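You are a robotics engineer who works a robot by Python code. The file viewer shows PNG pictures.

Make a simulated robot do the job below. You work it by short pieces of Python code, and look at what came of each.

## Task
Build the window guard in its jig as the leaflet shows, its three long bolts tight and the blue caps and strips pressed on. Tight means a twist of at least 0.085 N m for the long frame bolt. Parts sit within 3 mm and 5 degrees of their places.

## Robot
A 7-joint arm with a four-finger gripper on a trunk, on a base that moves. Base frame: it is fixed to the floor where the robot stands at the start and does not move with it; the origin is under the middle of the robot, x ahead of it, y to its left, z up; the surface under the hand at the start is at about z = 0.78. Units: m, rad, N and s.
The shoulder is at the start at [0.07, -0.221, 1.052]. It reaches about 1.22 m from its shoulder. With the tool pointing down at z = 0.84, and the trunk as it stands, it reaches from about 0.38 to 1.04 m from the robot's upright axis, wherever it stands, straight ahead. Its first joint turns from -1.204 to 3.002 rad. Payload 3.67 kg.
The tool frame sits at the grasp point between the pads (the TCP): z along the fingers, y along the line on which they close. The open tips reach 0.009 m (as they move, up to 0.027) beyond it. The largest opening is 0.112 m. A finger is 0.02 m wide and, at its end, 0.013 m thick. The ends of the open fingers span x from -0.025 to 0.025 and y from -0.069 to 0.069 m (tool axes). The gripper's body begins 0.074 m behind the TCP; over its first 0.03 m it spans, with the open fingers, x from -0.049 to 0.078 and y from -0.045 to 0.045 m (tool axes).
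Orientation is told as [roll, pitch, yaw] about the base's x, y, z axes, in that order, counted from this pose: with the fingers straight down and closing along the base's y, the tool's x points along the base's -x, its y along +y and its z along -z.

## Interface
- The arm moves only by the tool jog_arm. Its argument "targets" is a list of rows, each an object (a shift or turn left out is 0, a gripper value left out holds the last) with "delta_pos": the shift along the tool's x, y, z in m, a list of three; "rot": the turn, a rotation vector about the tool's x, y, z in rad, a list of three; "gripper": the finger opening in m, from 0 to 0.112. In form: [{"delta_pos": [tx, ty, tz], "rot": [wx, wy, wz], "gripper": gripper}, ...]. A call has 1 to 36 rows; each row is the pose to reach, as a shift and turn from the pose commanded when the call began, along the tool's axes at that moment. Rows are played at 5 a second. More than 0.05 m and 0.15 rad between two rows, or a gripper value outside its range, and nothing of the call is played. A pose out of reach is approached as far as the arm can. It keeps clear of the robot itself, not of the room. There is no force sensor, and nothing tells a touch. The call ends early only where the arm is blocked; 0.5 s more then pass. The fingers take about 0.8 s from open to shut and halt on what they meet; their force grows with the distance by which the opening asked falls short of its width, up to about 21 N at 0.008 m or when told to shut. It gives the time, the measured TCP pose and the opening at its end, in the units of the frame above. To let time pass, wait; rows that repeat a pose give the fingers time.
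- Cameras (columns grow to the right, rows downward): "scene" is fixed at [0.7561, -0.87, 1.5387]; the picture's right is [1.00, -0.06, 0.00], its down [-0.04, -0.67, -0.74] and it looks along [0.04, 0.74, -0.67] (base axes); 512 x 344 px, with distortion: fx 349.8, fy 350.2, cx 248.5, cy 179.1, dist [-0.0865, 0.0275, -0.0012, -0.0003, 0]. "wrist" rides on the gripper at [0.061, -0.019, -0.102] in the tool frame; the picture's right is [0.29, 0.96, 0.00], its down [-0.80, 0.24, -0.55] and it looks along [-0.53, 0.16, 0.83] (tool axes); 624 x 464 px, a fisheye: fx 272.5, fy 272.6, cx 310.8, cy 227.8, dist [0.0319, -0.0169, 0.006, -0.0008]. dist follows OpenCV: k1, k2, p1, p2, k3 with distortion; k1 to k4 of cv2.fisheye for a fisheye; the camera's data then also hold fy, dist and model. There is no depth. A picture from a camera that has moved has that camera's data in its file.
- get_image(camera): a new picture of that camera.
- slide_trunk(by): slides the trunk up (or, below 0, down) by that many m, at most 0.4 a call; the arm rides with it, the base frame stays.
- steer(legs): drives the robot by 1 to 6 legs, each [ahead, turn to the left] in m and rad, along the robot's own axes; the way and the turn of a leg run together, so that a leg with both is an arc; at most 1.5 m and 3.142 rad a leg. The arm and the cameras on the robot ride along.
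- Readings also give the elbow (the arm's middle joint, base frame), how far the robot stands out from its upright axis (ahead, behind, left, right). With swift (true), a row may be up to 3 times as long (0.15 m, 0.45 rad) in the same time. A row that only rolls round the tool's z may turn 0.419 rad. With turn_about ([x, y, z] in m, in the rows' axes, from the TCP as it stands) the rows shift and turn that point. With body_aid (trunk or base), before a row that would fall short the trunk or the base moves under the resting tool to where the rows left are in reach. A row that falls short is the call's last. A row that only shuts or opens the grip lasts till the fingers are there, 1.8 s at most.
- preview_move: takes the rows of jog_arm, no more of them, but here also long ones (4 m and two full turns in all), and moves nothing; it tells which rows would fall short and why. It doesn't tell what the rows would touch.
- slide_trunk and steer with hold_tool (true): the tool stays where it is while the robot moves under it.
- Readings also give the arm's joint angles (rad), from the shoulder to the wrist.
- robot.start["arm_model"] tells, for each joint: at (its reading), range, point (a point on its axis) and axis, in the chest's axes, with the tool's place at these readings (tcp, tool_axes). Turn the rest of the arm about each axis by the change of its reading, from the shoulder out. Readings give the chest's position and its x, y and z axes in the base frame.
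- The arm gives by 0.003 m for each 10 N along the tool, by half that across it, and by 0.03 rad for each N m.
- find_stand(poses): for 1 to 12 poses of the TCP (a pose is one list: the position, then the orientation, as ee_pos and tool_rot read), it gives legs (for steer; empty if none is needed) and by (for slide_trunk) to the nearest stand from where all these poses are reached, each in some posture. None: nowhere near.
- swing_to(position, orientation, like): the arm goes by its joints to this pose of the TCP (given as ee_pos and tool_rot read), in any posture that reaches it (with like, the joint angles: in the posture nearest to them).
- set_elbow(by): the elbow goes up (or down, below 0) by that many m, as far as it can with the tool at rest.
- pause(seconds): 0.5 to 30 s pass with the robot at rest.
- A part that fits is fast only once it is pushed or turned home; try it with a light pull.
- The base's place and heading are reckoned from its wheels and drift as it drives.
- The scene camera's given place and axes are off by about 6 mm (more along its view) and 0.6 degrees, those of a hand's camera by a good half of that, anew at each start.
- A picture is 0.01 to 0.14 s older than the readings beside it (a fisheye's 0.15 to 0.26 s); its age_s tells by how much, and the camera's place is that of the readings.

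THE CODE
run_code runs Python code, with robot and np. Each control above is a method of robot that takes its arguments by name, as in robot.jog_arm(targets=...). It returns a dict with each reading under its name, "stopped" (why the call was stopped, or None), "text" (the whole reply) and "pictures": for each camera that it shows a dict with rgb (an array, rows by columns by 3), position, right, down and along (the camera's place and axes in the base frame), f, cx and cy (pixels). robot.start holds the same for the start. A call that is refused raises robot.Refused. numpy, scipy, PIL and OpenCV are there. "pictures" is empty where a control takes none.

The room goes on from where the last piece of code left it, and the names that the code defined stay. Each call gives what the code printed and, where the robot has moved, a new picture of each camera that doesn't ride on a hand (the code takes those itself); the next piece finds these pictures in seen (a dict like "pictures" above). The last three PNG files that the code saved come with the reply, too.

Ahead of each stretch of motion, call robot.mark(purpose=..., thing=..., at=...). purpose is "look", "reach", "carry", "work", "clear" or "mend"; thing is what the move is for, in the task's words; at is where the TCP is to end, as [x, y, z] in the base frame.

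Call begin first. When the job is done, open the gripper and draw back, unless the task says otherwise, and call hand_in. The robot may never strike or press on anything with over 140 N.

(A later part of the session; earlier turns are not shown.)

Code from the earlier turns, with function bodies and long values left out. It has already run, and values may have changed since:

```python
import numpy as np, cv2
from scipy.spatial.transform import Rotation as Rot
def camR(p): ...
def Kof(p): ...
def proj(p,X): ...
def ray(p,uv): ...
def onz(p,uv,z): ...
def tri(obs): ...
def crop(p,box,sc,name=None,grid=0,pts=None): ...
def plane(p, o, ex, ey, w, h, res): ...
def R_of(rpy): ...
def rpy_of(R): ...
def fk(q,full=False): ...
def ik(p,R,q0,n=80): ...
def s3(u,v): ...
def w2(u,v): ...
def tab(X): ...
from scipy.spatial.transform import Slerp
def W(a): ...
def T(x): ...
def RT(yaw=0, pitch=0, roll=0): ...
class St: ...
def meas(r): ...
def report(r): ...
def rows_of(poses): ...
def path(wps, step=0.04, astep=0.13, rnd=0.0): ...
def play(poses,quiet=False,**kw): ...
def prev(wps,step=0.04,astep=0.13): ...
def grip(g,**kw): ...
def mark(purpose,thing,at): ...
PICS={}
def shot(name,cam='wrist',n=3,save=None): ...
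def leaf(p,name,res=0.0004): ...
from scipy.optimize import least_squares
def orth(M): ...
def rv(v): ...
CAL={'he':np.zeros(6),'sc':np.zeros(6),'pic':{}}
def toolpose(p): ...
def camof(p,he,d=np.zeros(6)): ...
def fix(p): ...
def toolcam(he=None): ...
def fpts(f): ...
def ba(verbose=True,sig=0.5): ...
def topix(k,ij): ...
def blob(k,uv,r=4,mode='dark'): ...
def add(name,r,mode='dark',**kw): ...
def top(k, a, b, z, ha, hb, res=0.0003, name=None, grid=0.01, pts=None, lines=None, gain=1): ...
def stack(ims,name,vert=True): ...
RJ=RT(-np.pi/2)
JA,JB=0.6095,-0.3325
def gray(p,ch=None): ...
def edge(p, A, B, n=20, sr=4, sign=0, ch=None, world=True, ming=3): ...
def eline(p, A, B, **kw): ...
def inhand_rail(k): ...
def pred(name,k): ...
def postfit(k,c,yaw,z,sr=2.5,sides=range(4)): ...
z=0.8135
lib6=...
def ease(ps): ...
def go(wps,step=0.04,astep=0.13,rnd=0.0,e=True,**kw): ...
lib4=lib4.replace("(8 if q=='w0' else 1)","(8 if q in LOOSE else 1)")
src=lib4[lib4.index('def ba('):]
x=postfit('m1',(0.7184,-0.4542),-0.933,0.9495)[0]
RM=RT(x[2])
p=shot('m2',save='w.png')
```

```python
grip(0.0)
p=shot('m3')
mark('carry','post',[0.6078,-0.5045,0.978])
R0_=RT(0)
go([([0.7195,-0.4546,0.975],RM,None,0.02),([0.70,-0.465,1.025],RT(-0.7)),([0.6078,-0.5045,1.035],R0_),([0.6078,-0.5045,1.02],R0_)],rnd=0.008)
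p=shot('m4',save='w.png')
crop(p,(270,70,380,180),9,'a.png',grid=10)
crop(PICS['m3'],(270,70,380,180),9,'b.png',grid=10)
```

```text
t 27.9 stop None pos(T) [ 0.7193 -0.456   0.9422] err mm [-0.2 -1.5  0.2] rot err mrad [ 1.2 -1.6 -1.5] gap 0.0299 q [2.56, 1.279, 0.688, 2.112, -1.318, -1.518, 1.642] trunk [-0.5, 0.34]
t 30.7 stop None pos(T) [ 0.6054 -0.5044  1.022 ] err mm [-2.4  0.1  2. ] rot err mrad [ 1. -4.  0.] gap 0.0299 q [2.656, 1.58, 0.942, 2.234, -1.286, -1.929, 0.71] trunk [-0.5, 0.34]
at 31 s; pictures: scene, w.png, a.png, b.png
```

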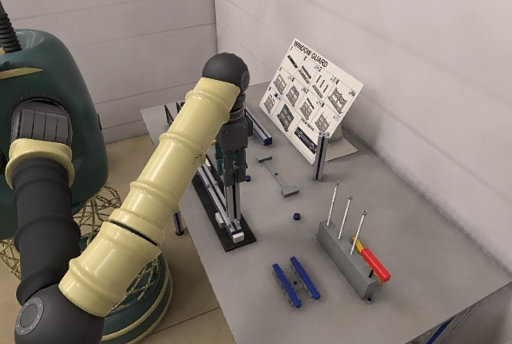

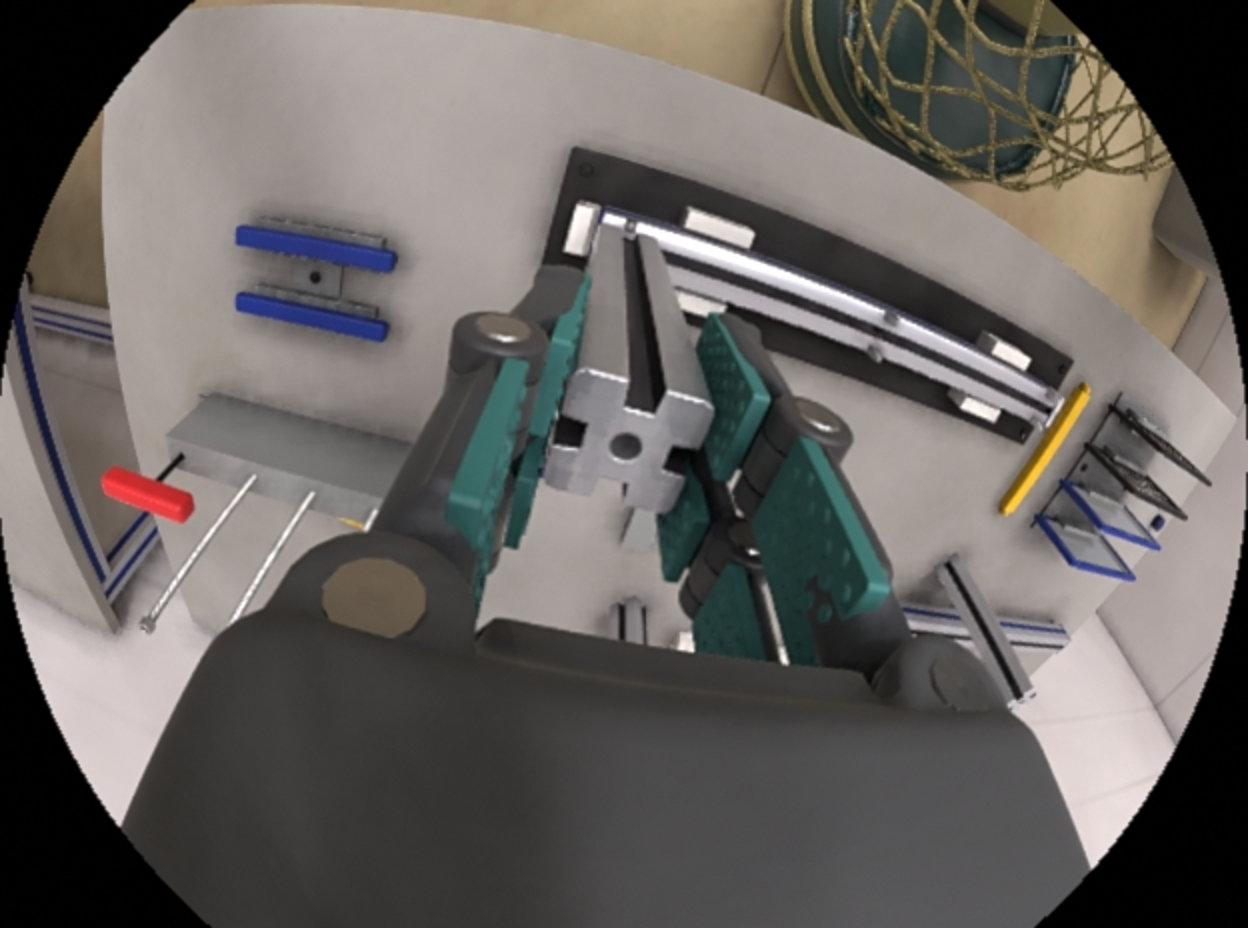

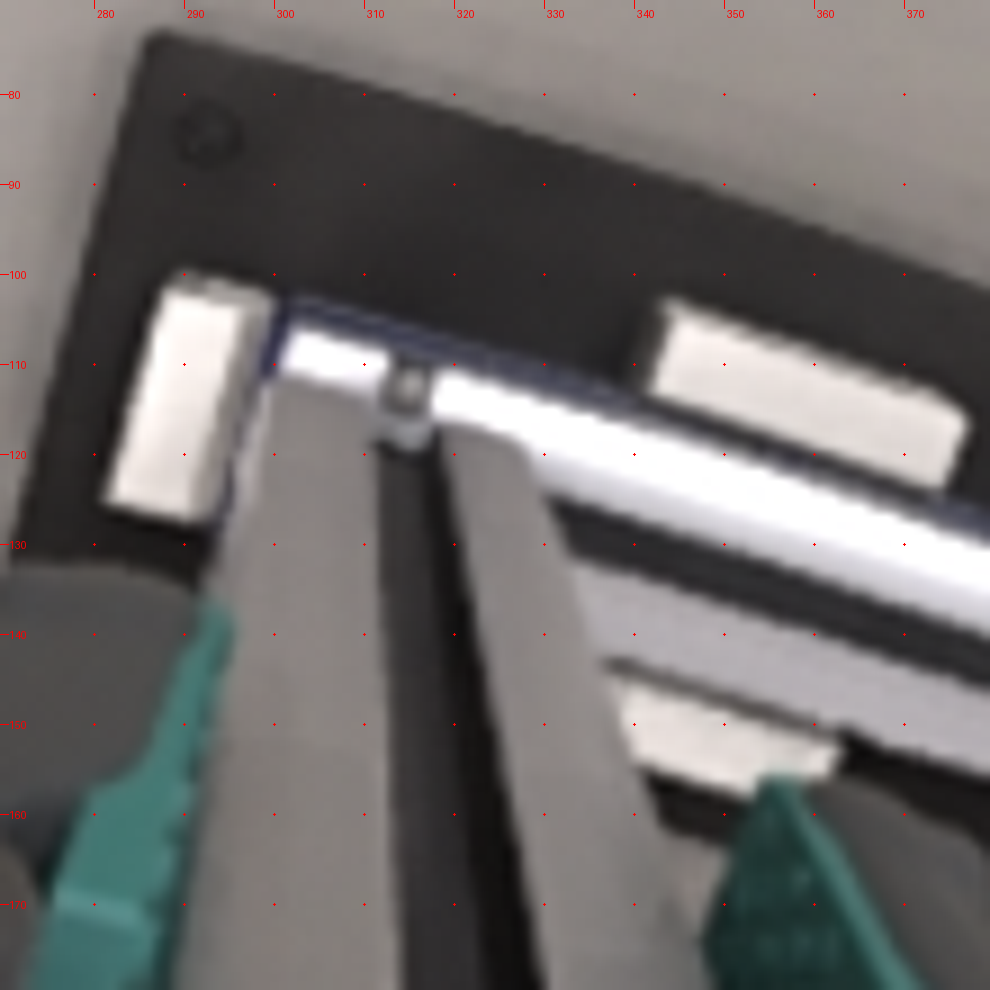

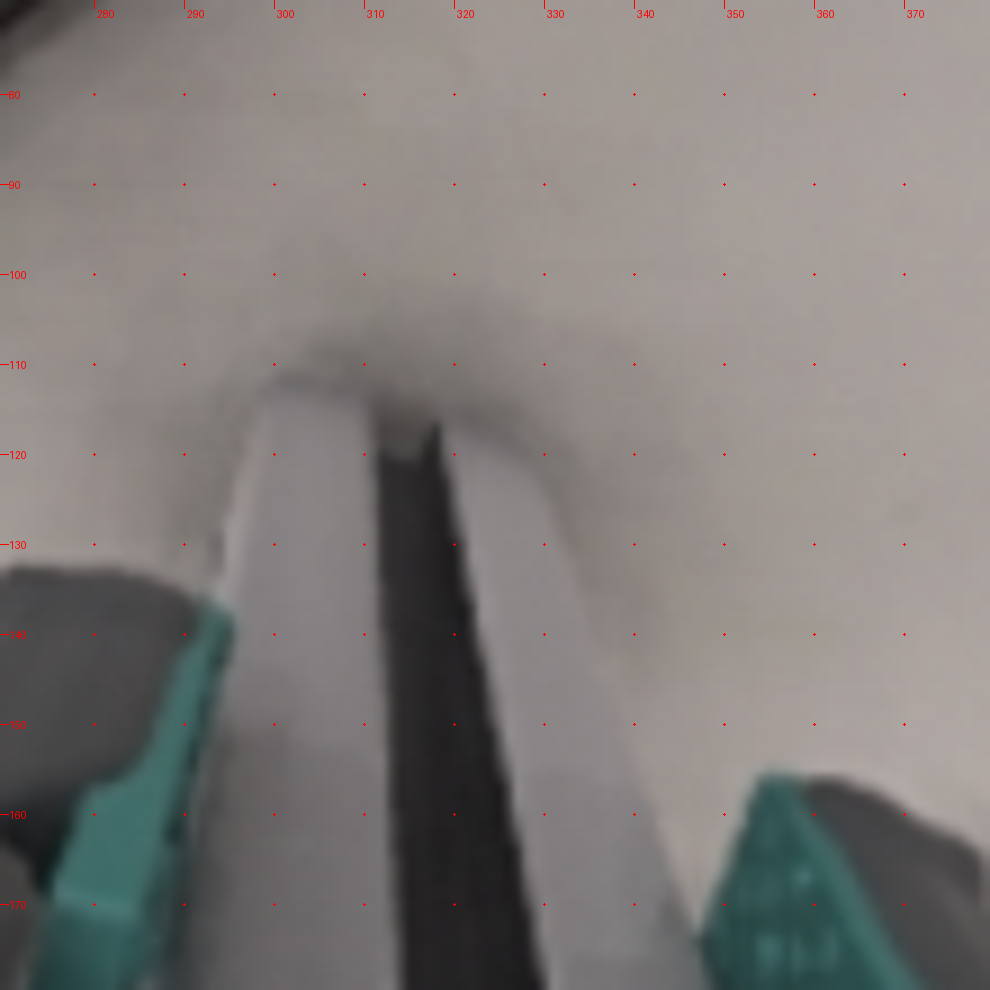

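```python
print(T(St.last['elbow']))
ZR=0.8145
def footfit(k,c,dz=0.1635):
    p=PICS[k]; t=T(toolpose(p)[0]); zb=t[2]-dz
    # front bottom edge and the slot's two edges on the front face
    f1=eline(k,[c[0]-0.015,c[1]+0.012,zb],[c[0]-0.015,c[1]+0.006,zb],n=6,sr=4); f2=eline(k,[c[0]-0.015,c[1]-0.006,zb],[c[0]-0.015,c[1]-0.012,zb],n=6,sr=4)
    af=(f1[0]+f2[0])/2000; o=[]
    for s in (0.004,-0.004):
        uv=edge(p,[af,c[1]+s,zb+0.012],[af,c[1]+s,zb+0.13],n=20,sr=4,sign=(-1 if s>0 else 1)*SG); r=T(ray(p,uv)); o0=T(p['position']); X=o0+r*((af-o0[0])/r[:,0])[:,None]
        o.append(np.polyfit(X[:,2]-zb,X[:,1],1))
    print('foot z %.4f front a'%zb,f1[0],f2[0],'-> centre a %.1f'%(af*1000+15),'slot b',np.round([x[1]*1000 for x in o],2),'centre b %.2f'%((o[0][1]+o[1][1])*500),'tilt',np.round([x[0]*1000 for x in o],1))
SG=1
footfit('m4',(0.606,-0.5045)); SG=-1; footfit('m4',(0.606,-0.5045))
print([eline('m4',[a,-0.35,ZR],[a,-0.42,ZR],sr=2.5) for a in (0.593,0.604,0.612,0.623)])
print([eline('m4',[a,-0.475,ZR],[a,-0.485,ZR],sr=2.5,n=6) for a in (0.593,0.604,0.612,0.623)])
stack([top('m4',0.605,-0.50,ZR,0.025,0.035,res=0.0001,grid=0.005),top('m4',0.605,-0.50,0.8585,0.025,0.035,res=0.0001,grid=0.005)],'a.png',False)
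stack([top('m4',0.608,-0.335,ZR,0.05,0.21),top('m4',0.608,-0.335,0.7845,0.05,0.21)],'b.png')
```

```text
[ 0.2441 -0.7679  1.062 ]
foot z 0.8583 front a 591.06 590.83 -> centre a 605.9 slot b [-500.96 -508.12] centre b -504.54 tilt [5.1 1.3]
foot z 0.8583 front a 591.06 590.83 -> centre a 605.9 slot b [-503.01 -505.4 ] centre b -504.20 tilt [-14.  -17.7]
[array([ 592.34, -385.  ,    1.98,    0.06,   20.  ]), array([ 603.66, -385.  ,   -0.28,    0.05,   20.  ]), array([ 611.04, -385.  ,    2.1 ,    0.07,   20.  ]), array([ 622.14, -385.  ,   -2.88,    0.06,   20.  ])]
[array([ 592.54, -480.  ,    0.22,    0.  ,    6.  ]), array([ 603.25, -480.  , -153.19,    0.13,    5.  ]), array([ 608.77, -480.  , -465.9 ,    0.03,    3.  ]), None]
at 31 s; pictures: a.png, b.png
```

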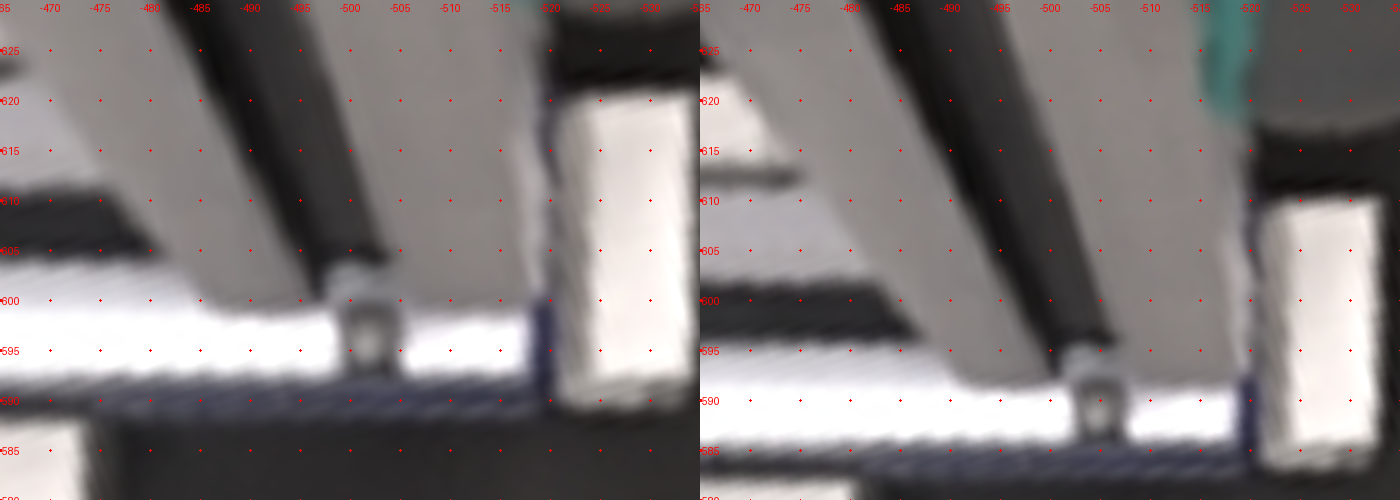

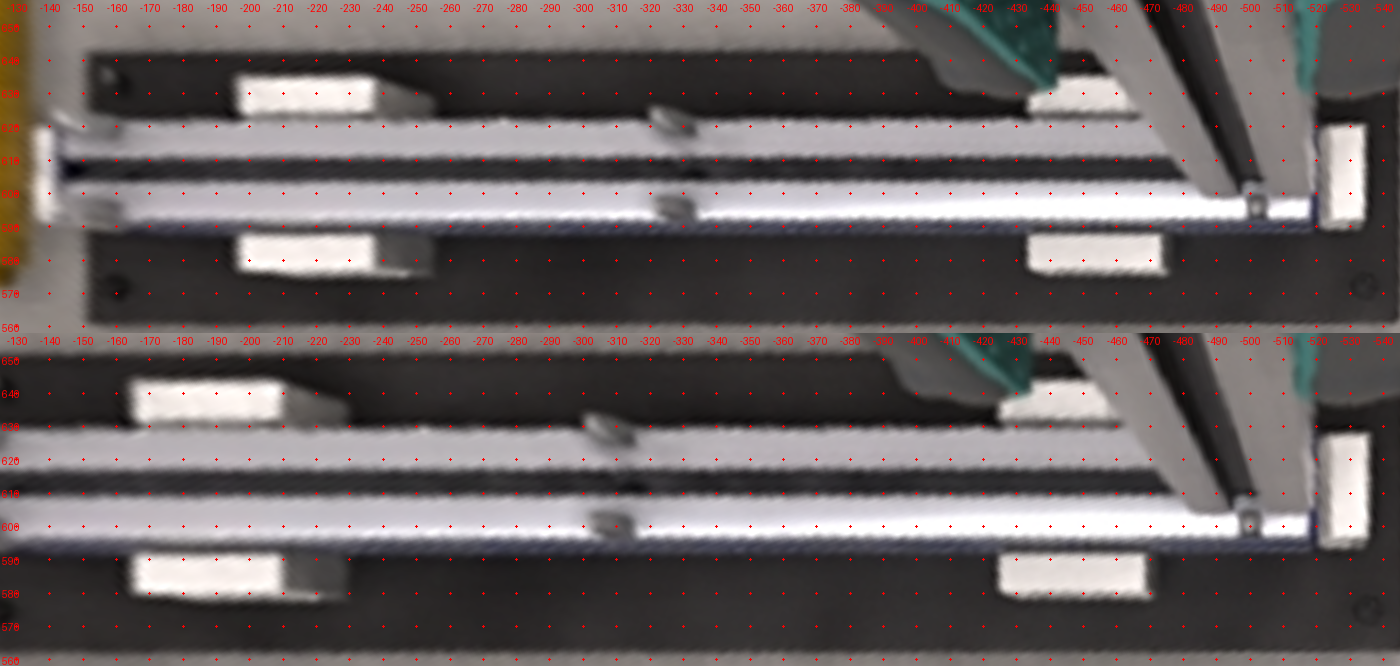

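```python
SG=1
go([([0.6078+0.0013,-0.5045+0.0022,0.997],R0_,None,0.02)])
p=shot('m5')
footfit('m5',(0.6073,-0.5025))
print([eline('m5',[a,-0.35,ZR],[a,-0.41,ZR],sr=2.5) for a in (0.593,0.604,0.612,0.623)])
stack([top('m5',0.605,-0.50,ZR,0.025,0.035,res=0.0001,grid=0.005),top('m5',0.605,-0.50,0.835,0.025,0.035,res=0.0001,grid=0.005)],'a.png',False)
```

```text
t 31.5 stop None pos(T) [ 0.6086 -0.504   0.998 ] err mm [-0.5 -1.7  1. ] rot err mrad [-1. -3. -4.] gap 0.0299 q [2.635, 1.595, 0.92, 2.25, -1.321, -1.901, 0.707] trunk [-0.5, 0.34]
foot z 0.8353 front a 590.47 590.43 -> centre a 605.5 slot b [-497.67 -508.94] centre b -503.30 tilt [-52.8   5.2]
[array([ 593.64, -380.  ,    0.81,    0.05,   20.  ]), array([ 604.81, -380.  ,   -1.78,    0.04,   20.  ]), array([ 612.19, -380.  ,   -0.37,    0.07,   20.  ]), array([ 623.07, -380.  ,   -2.04,    0.08,   20.  ])]
at 32 s; pictures: scene, a.png
```

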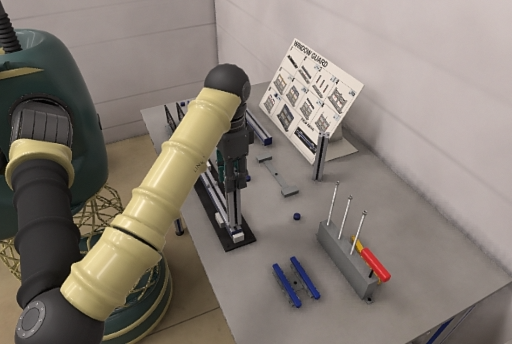

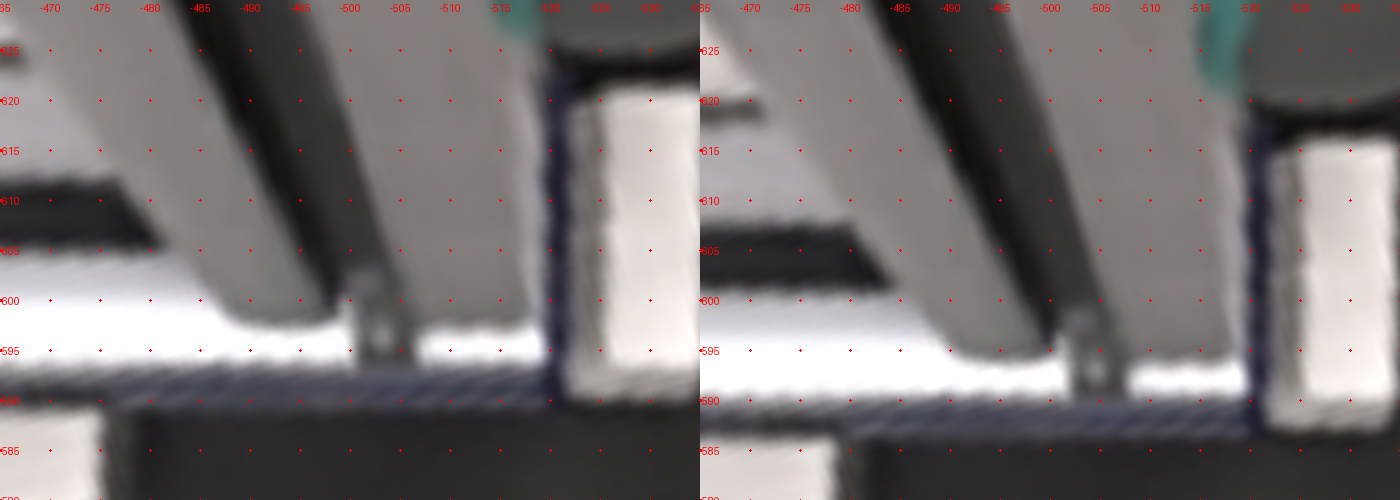

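```python
go([([0.6078+0.0008,-0.5045+0.0024,0.9745],R0_,None,0.007)])
p=shot('m6',save='w.png')
crop(p,(270,70,380,180),9,'a.png',grid=10)
```

```text
t 32.7 stop None pos(T) [ 0.6072 -0.5025  0.9801] err mm [-1.4 -0.4  5.6] rot err mrad [-5. -6. -3.] gap 0.0299 q [2.618, 1.609, 0.902, 2.267, -1.354, -1.88, 0.707] trunk [-0.5, 0.34]
at 33 s; pictures: scene, w.png, a.png
```

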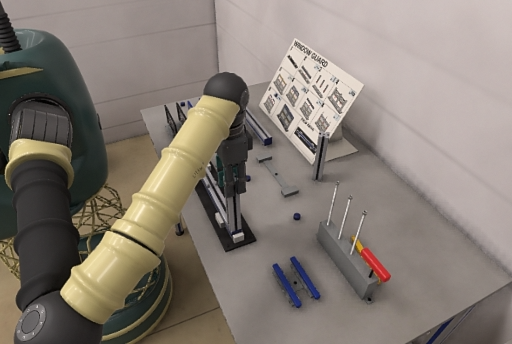

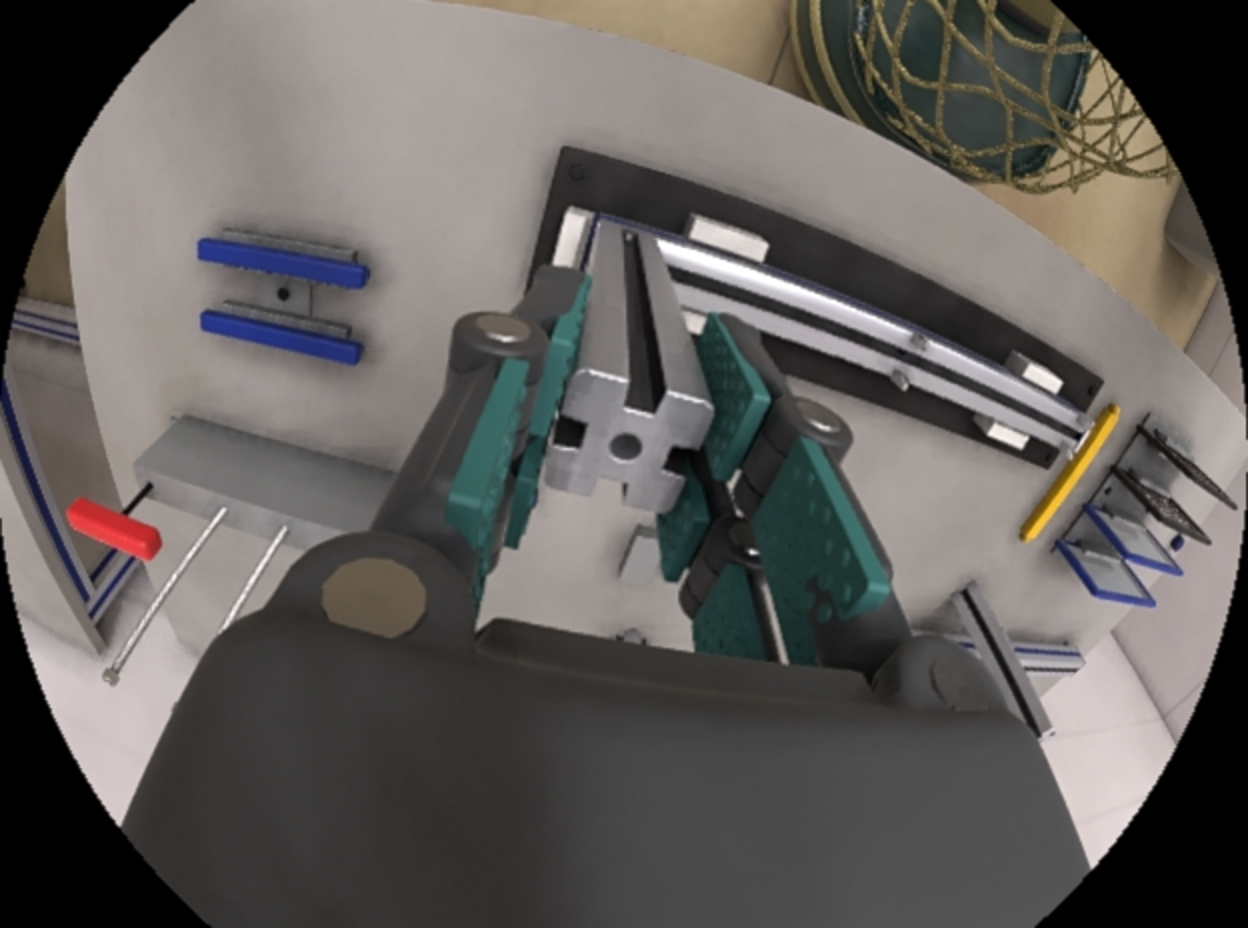

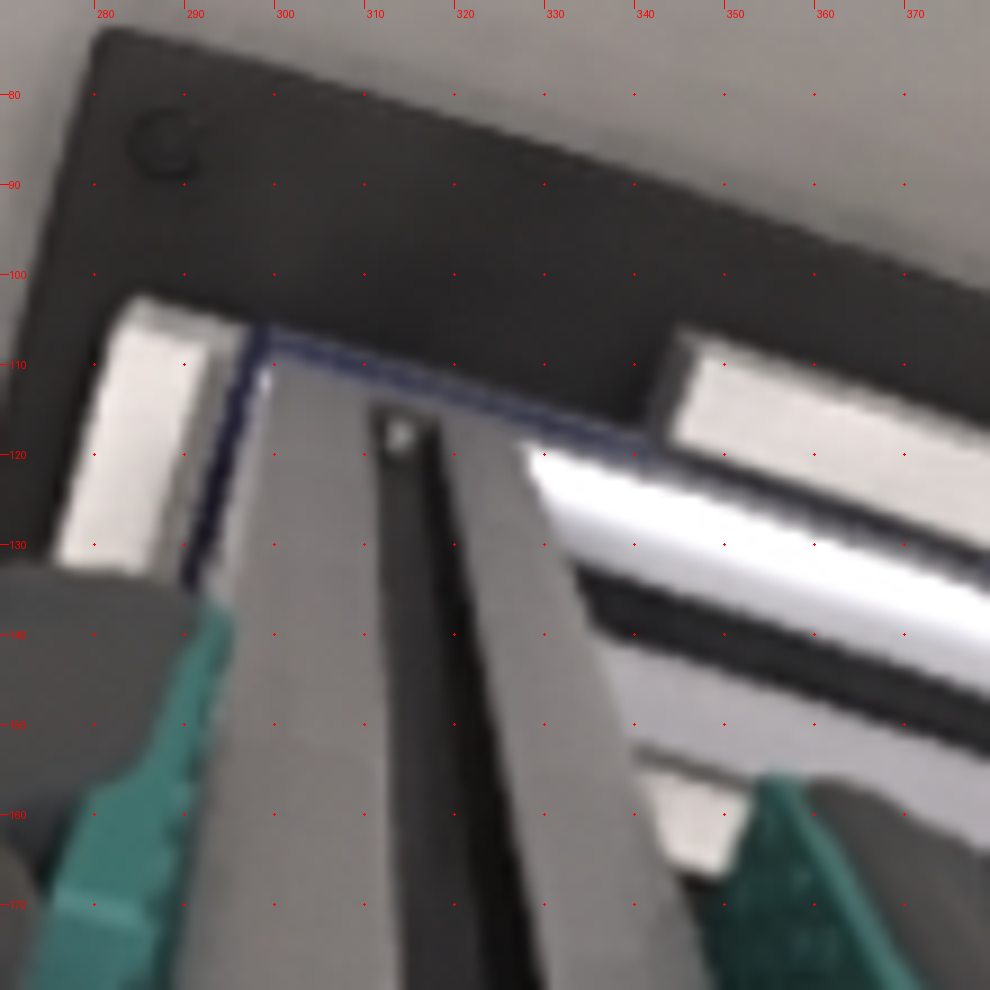

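```python
ZR=0.8165; ZT=0.7785
mark('clear','post',[0.6078,-0.5025,1.04])
play([[W([0.6078+0.0003,-0.5023,0.978]),R0_,0.06]],quiet=True)
mark('reach','post',[0.938,-0.399,0.942])
RM=RT(np.radians(-45))
go([([0.608,-0.5023,1.035],R0_,0.06,0.025),([0.78,-0.45,1.045],RT(-0.4),0.075),([0.937,-0.399,1.015],RM,0.075),([0.937,-0.399,0.995],RM,0.075)],rnd=0.01)
p=shot('n1',save='w.png'); shot('s6','scene',8)
print(postfit('n1',(0.938,-0.399),np.radians(-45),0.9485,sr=4))
top('n1',0.938,-0.399,0.9485,0.03,0.03,res=0.00012,name='a.png')
```

```text
t 36.9 stop None pos(T) [ 0.9355 -0.4005  0.9951] err mm [-1.5 -1.5  0.1] rot err mrad [-4.9 -2.1  1.4] gap 0.0749 q [2.241, 0.855, 0.904, 1.583, -1.154, -1.452, 1.34] trunk [-0.5, 0.34]
(array([ 0.9364, -0.3973, -0.7096,  0.9467]), np.float64(0.07897124613984868), 49)
at 37 s; pictures: scene, w.png, a.png
```

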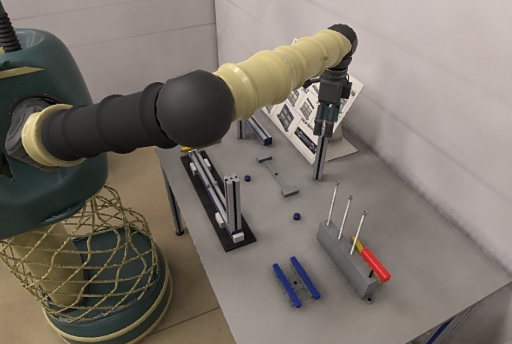

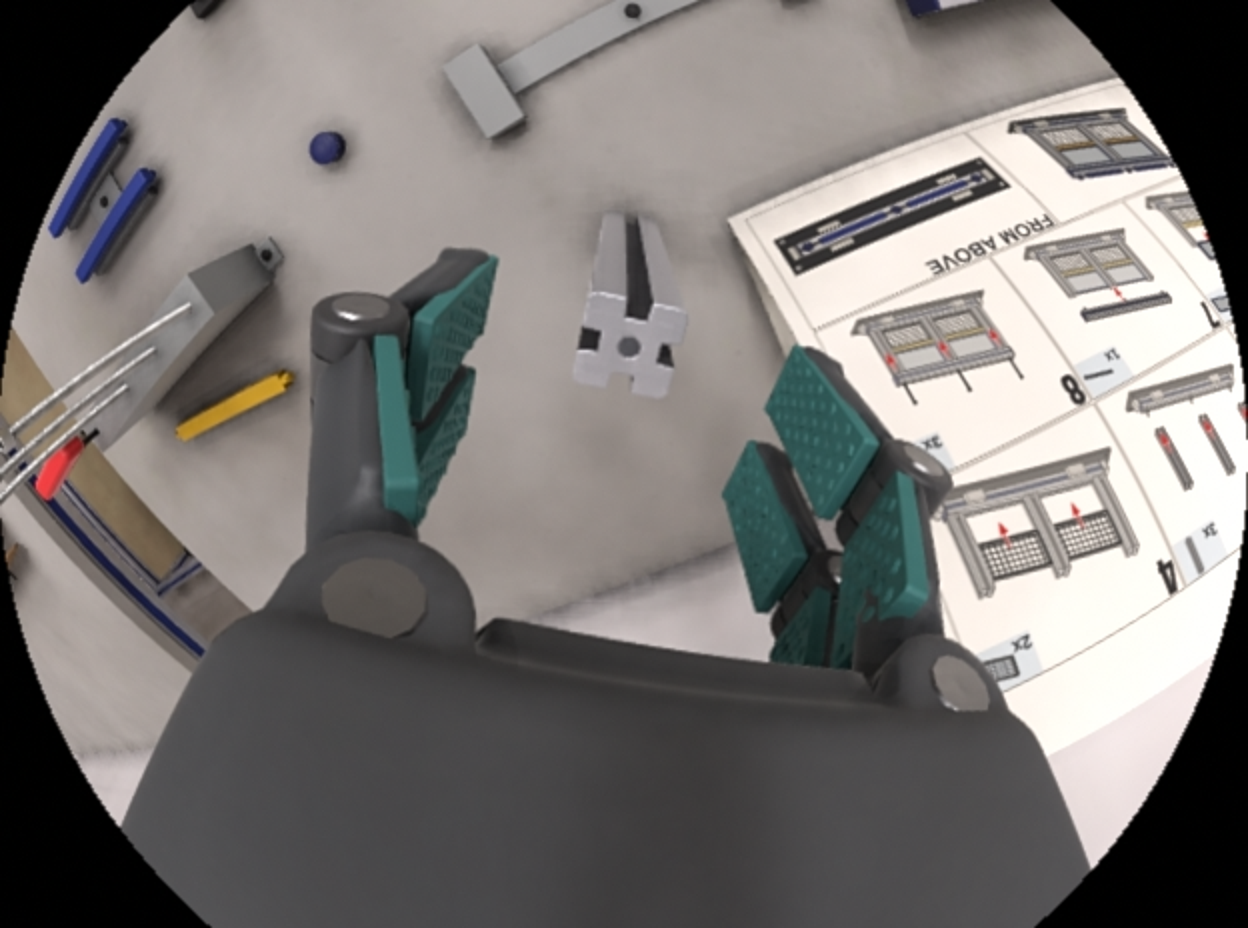

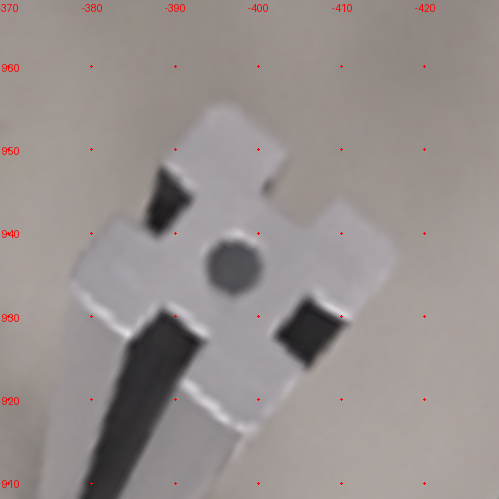

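```python
RM=RT(-0.71)
go([([0.9368,-0.3968,0.942],RM,0.06,0.025)])
p=shot('n2'); print(postfit('n2',(0.9362,-0.3972),-0.71,0.9485,sr=4), T(toolpose(p)[0]))
grip(0.0)
p=shot('n3')
mark('carry','post',[0.6078,-0.332,0.98])
go([([0.9368,-0.3968,0.975],RM,None,0.02),([0.90,-0.39,1.02],RT(-0.6)),([0.6085,-0.3315,1.035],R0_),([0.6085,-0.3315,1.001],R0_,None,0.025)],rnd=0.008)
def footpic(k,b,name='a.png'):
    zb=T(toolpose(PICS[k])[0])[2]-0.1637; print('foot z',zb)
    print([eline(k,[a,b-0.045*np.sign(b+0.25),ZR],[a,b-0.10*np.sign(b+0.25),ZR],sr=2.5) for a in (0.593,0.604,0.612,0.623)])
    stack([top(k,0.605,b,ZR,0.02,0.035,res=0.0001,grid=0.005),top(k,0.605,b,zb,0.02,0.035,res=0.0001,grid=0.005)],name,False)
p=shot('n4',save='w.png'); footpic('n4',-0.332)
```

```text
t 38.2 stop None pos(T) [ 0.9364 -0.3974  0.942 ] err mm [-0.4 -0.6  0. ] rot err mrad [-0.2  2.8  1. ] gap 0.0596 q [2.187, 0.866, 0.887, 1.613, -1.187, -1.382, 1.285] trunk [-0.5, 0.34]
(array([ 0.9282, -0.3898, -0.6318,  0.9468]), np.float64(0.16848079043372927), 23) [ 0.9372 -0.3963  0.9422]
t 39.3 stop None pos(T) [ 0.9351 -0.3957  0.9417] err mm [-1.7  1.1 -0.3] rot err mrad [-0.9  2.1  0. ] gap 0.0302 q [2.189, 0.864, 0.885, 1.613, -1.187, -1.382, 1.286] trunk [-0.5, 0.34]
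t 42.7 stop None pos(T) [ 0.6064 -0.3297  1.0027] err mm [-2.1  1.8  1.7] rot err mrad [5. 0. 3.] gap 0.0302 q [2.51, 1.255, 0.984, 2.388, -1.157, -1.599, 1.054] trunk [-0.5, 0.34]
foot z 0.8394929734237699
[array([ 592.46, -259.5 ,    1.15,    0.09,   20.  ]), array([ 603.52, -259.5 ,    0.05,    0.04,   20.  ]), array([ 610.84, -259.5 ,   -1.05,    0.05,   20.  ]), array([ 621.47, -259.5 ,    0.52,    0.11,   20.  ])]
at 43 s; pictures: scene, w.png, a.png
```

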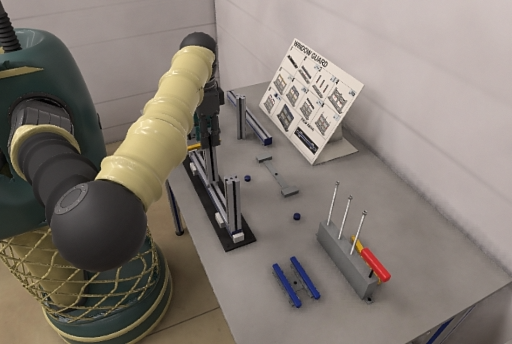

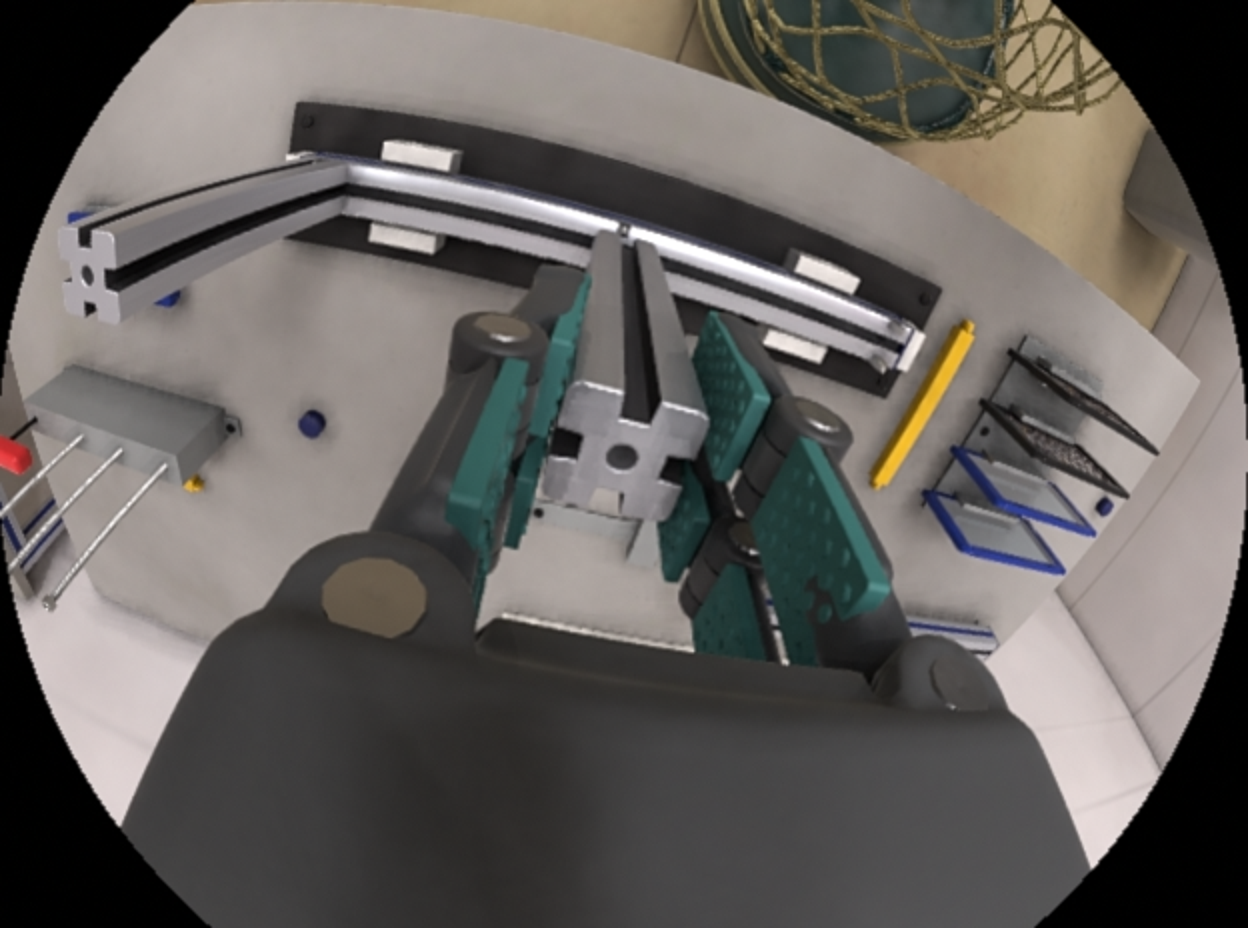

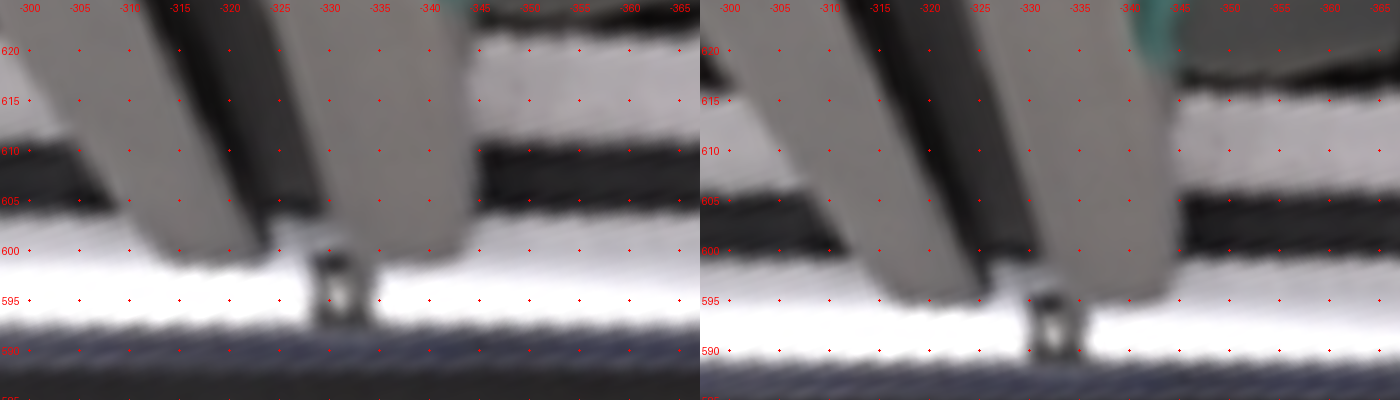

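```python
go([([0.6085-0.0019,-0.3315-0.002,0.9945],R0_,None,0.02)])
p=shot('n5'); footpic('n5',-0.332)
```

```text
t 43.2 stop None pos(T) [ 0.6074 -0.3338  0.9961] err mm [ 0.8 -0.3  1.6] rot err mrad [5. 0. 3.] gap 0.0302 q [2.506, 1.265, 0.976, 2.395, -1.169, -1.595, 1.052] trunk [-0.5, 0.34]
foot z 0.8324983058088153
[array([ 591.03, -259.5 ,    5.62,    0.04,   20.  ]), array([ 601.96, -259.5 ,   -1.7 ,    0.05,   20.  ]), array([ 609.36, -259.5 ,    0.56,    0.04,   20.  ]), array([ 621.27, -259.5 ,  -47.34,    0.34,    6.  ])]
at 43 s; pictures: scene, a.png
```

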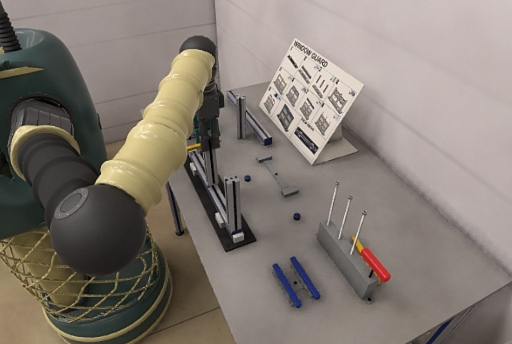

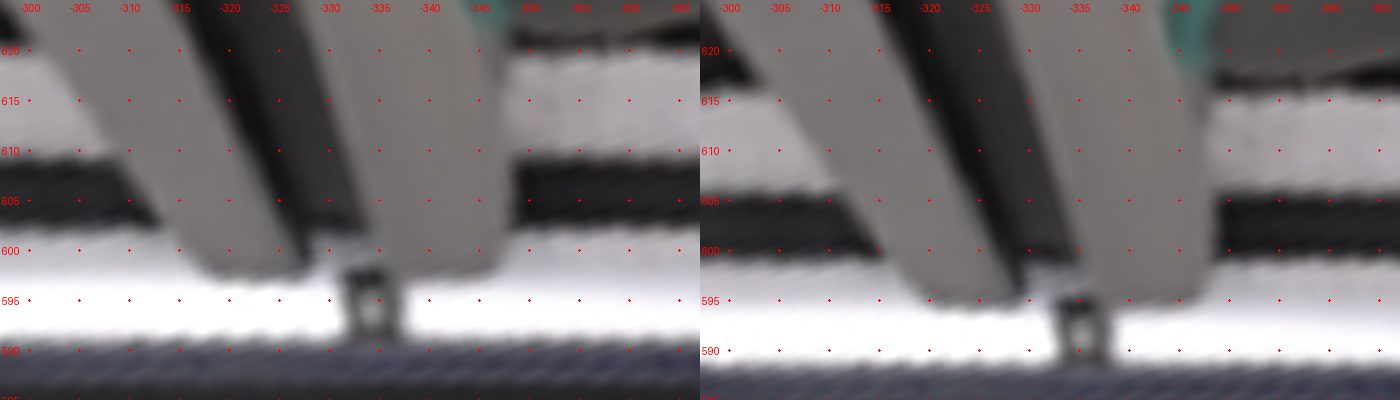

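```python
p=shot('n5b'); print(np.abs(p['rgb'].astype(float)-PICS['n5']['rgb']).mean(),p['age_s'],p['raw']['position'],PICS['n5']['raw']['position'])
def settle(t=0.5):
    r=robot.pause(seconds=t); St.last=r; report(r)
settle()
p=shot('n6'); print(np.abs(p['rgb'].astype(float)-PICS['n5']['rgb']).mean(),p['raw']['position']); footpic('n6',-0.332)
```

```text
2.236031673666372 0.242 [ 0.6359 -0.136   1.0983] [ 0.6359 -0.136   1.0983]
t 43.7 stop None pos(T) [ 0.6074 -0.3337  0.9964] err mm [ 0.8 -0.2  1.9] rot err mrad [5. 0. 3.] gap 0.0302 q [2.506, 1.265, 0.976, 2.395, -1.169, -1.595, 1.052] trunk [-0.5, 0.34]
10.005033340701445 [ 0.6359 -0.1359  1.0986]
foot z 0.8327918449233966
[array([ 592.7 , -259.5 ,    3.71,    0.06,   20.  ]), array([ 603.93, -259.5 ,   -1.53,    0.05,   20.  ]), array([ 611.33, -259.5 ,   -2.01,    0.07,   20.  ]), array([ 621.9 , -259.5 ,   -7.75,    0.12,   20.  ])]
at 44 s; pictures: scene, a.png
```

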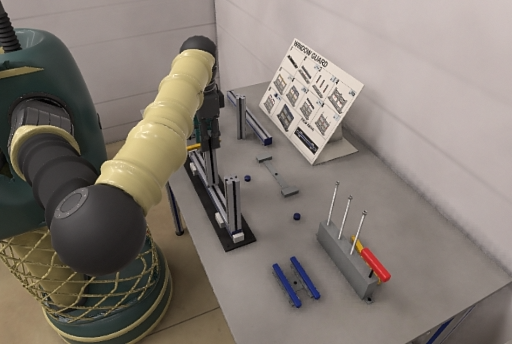

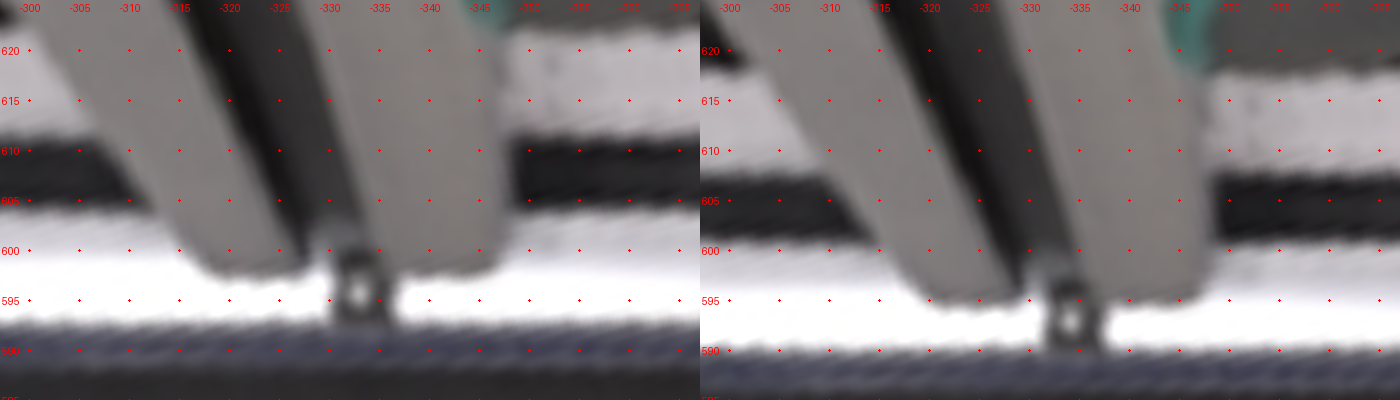

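```python
def look(name,**kw):
    St.last=robot.pause(seconds=0.5); return shot(name,**kw)
go([([0.6066-0.0013,-0.3336,0.990],R0_,None,0.007),([0.6066-0.0013,-0.3336,0.976],R0_,None,0.007)])
p=look('n7')
crop(p,(270,70,380,180),9,'a.png',grid=10)
```

```text
t 44.7 stop None pos(T) [ 0.6037 -0.3351  0.9801] err mm [-1.6 -1.5  4.1] rot err mrad [1. 0. 1.] gap 0.0302 q [2.492, 1.272, 0.955, 2.412, -1.203, -1.576, 1.058] trunk [-0.5, 0.34]
at 45 s; pictures: scene, a.png
```

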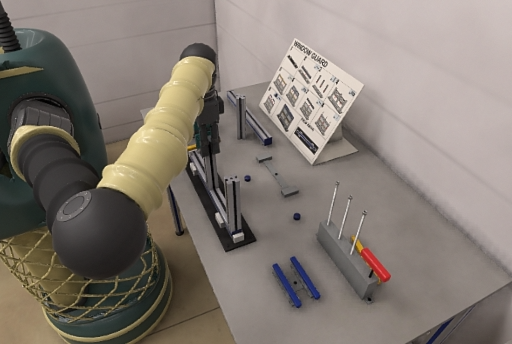

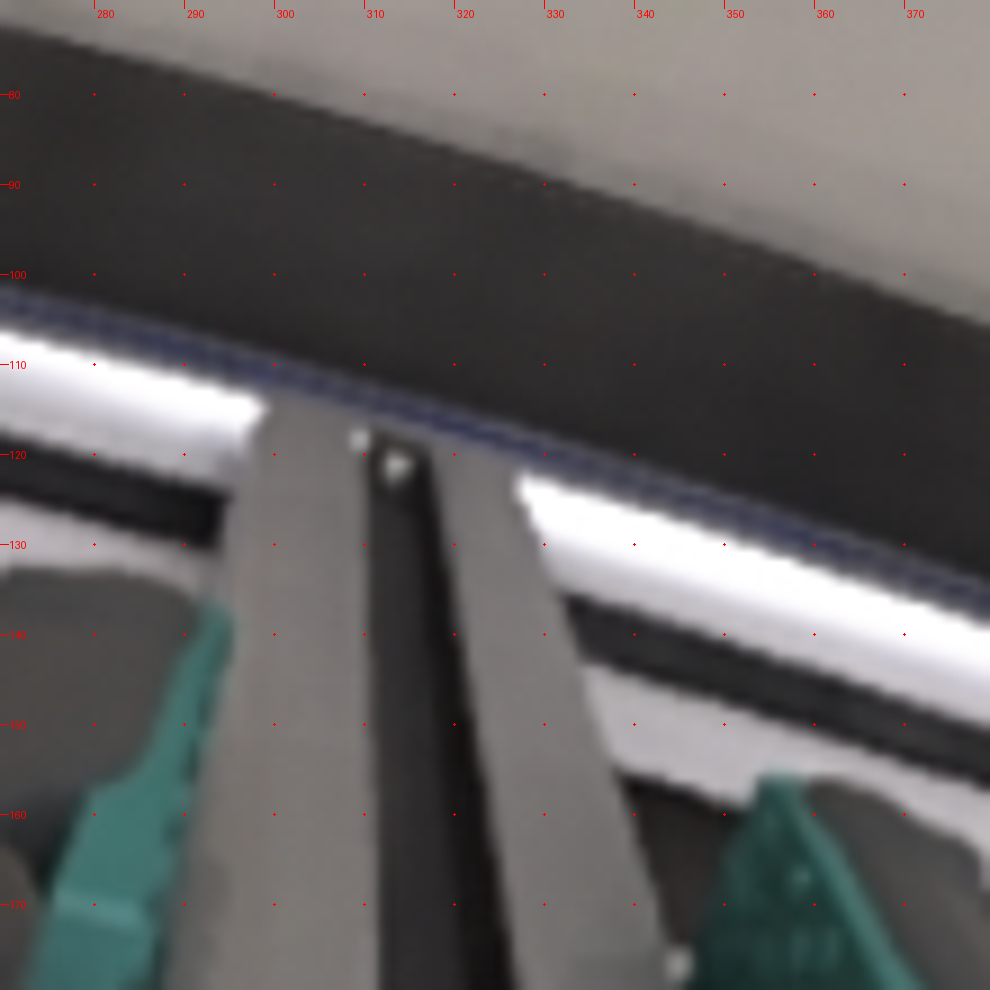

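```python
mark('clear','post',[0.606,-0.3335,1.04])
play([[W([0.6056,-0.3336,0.9785]),R0_,0.06]],quiet=True)
mark('reach','post',[0.8065,-0.0935,0.942])
RM=RT(-0.54)
go([([0.606,-0.3335,1.035],R0_,0.06,0.025),([0.72,-0.20,1.04],RT(-0.3),0.075),([0.8067,-0.0935,1.015],RM,0.075),([0.8067,-0.0935,0.995],RM,0.075)],rnd=0.01)
p=look('o1',save='w.png'); shot('s7','scene',8)
x=postfit('o1',(0.8065,-0.0935),-0.54,0.9485,sr=4); print(x)
top('o1',0.8065,-0.0935,0.9485,0.03,0.03,res=0.00012,name='a.png')
```

```text
t 49.3 stop None pos(T) [ 0.8042 -0.094   0.9965] err mm [-2.5 -0.5  1.5] rot err mrad [-2.1  2.4  4. ] gap 0.0749 q [2.288, 0.557, 1.012, 1.922, -1.031, -1.281, 1.646] trunk [-0.5, 0.34]
(array([ 0.8037, -0.0927, -0.5454,  0.9501]), np.float64(0.08052393619027101), 46)
at 50 s; pictures: scene, w.png, a.png
```

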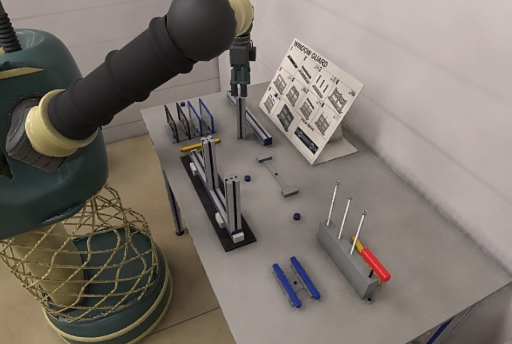

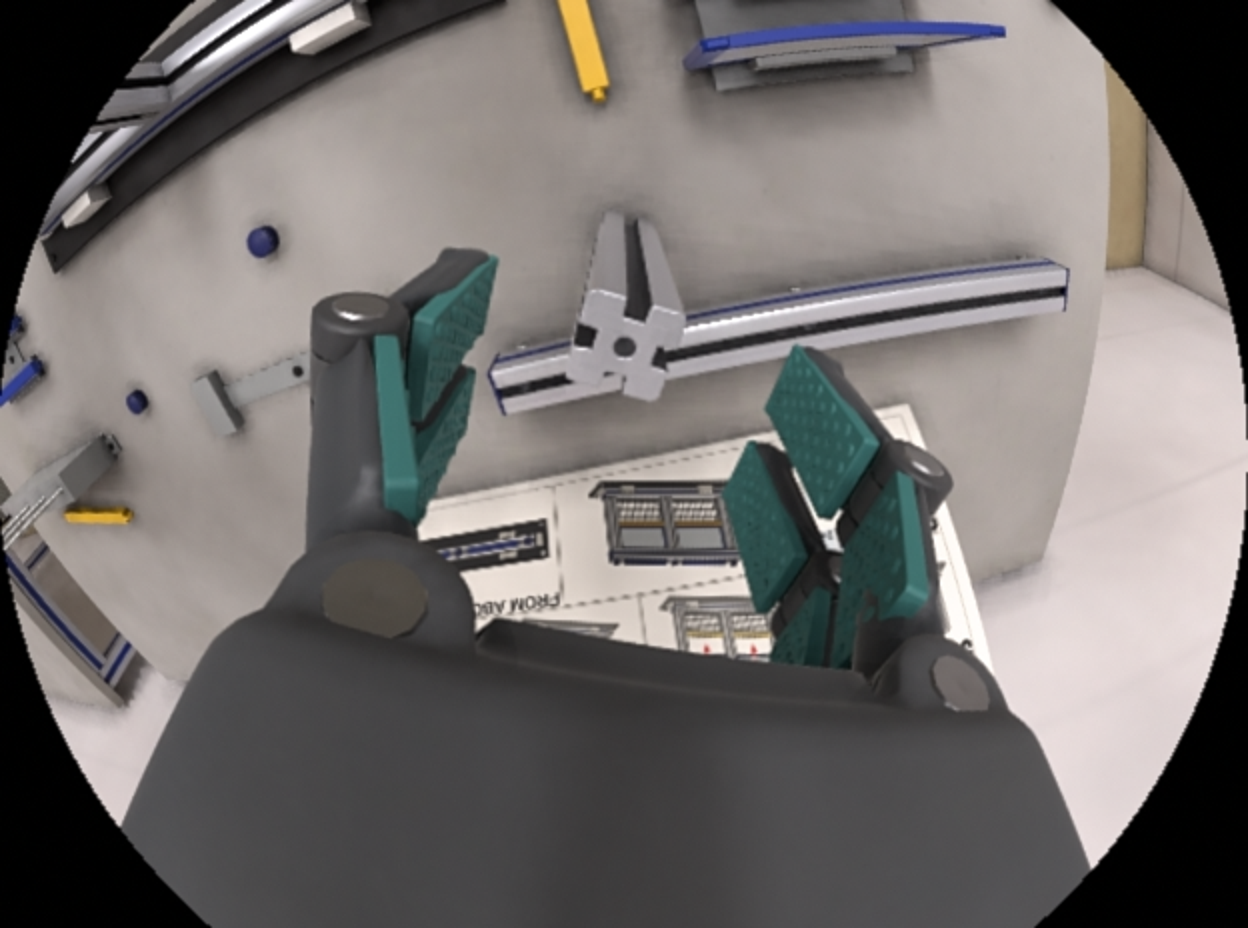

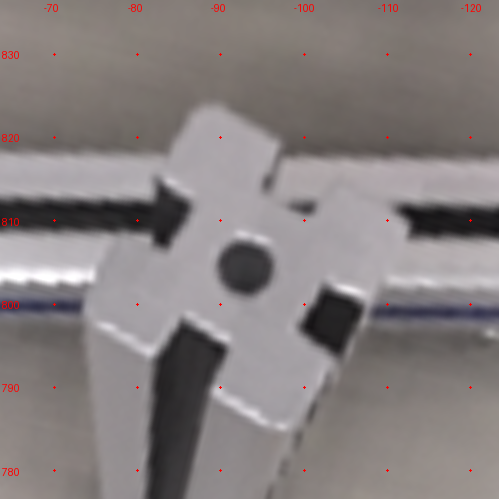

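```python
RM=RT(-0.545)
go([([0.8052,-0.0928,0.942],RM,0.06,0.025)],quiet=True)
grip(0.0)
p=shot('o3')
mark('carry','post',[0.607,-0.161,0.98])
go([([0.8052,-0.0928,0.975],RM,None,0.02),([0.775,-0.103,1.02],RT(-0.45)),([0.6075,-0.1615,1.035],R0_),([0.6075,-0.1615,0.998],R0_,None,0.025)],rnd=0.008)
p=look('o4',save='w.png'); footpic('o4',-0.161)
```

```text
t 52.5 stop None pos(T) [ 0.8029 -0.0926  0.9427] err mm [-2.3  0.2  0.7] rot err mrad [-2.   2.4  0. ] gap 0.0301 q [2.239, 0.546, 0.976, 1.957, -1.096, -1.204, 1.691] trunk [-0.5, 0.34]
t 55.3 stop None pos(T) [ 0.6066 -0.16    1.    ] err mm [-0.9  1.5  2. ] rot err mrad [-3.  2. -3.] gap 0.0301 q [2.417, 0.836, 1.089, 2.388, -1.054, -1.333, 1.354] trunk [-0.5, 0.34]
foot z 0.835993832069676
[array([ 592.36, -233.5 ,    4.62,    0.08,   20.  ]), array([ 603.36, -233.5 ,    0.63,    0.03,   20.  ]), array([ 610.78, -233.5 ,   -0.21,    0.02,   20.  ]), array([ 622.77, -233.5 ,  -70.62,    0.45,   20.  ])]
at 56 s; pictures: scene, w.png, a.png
```

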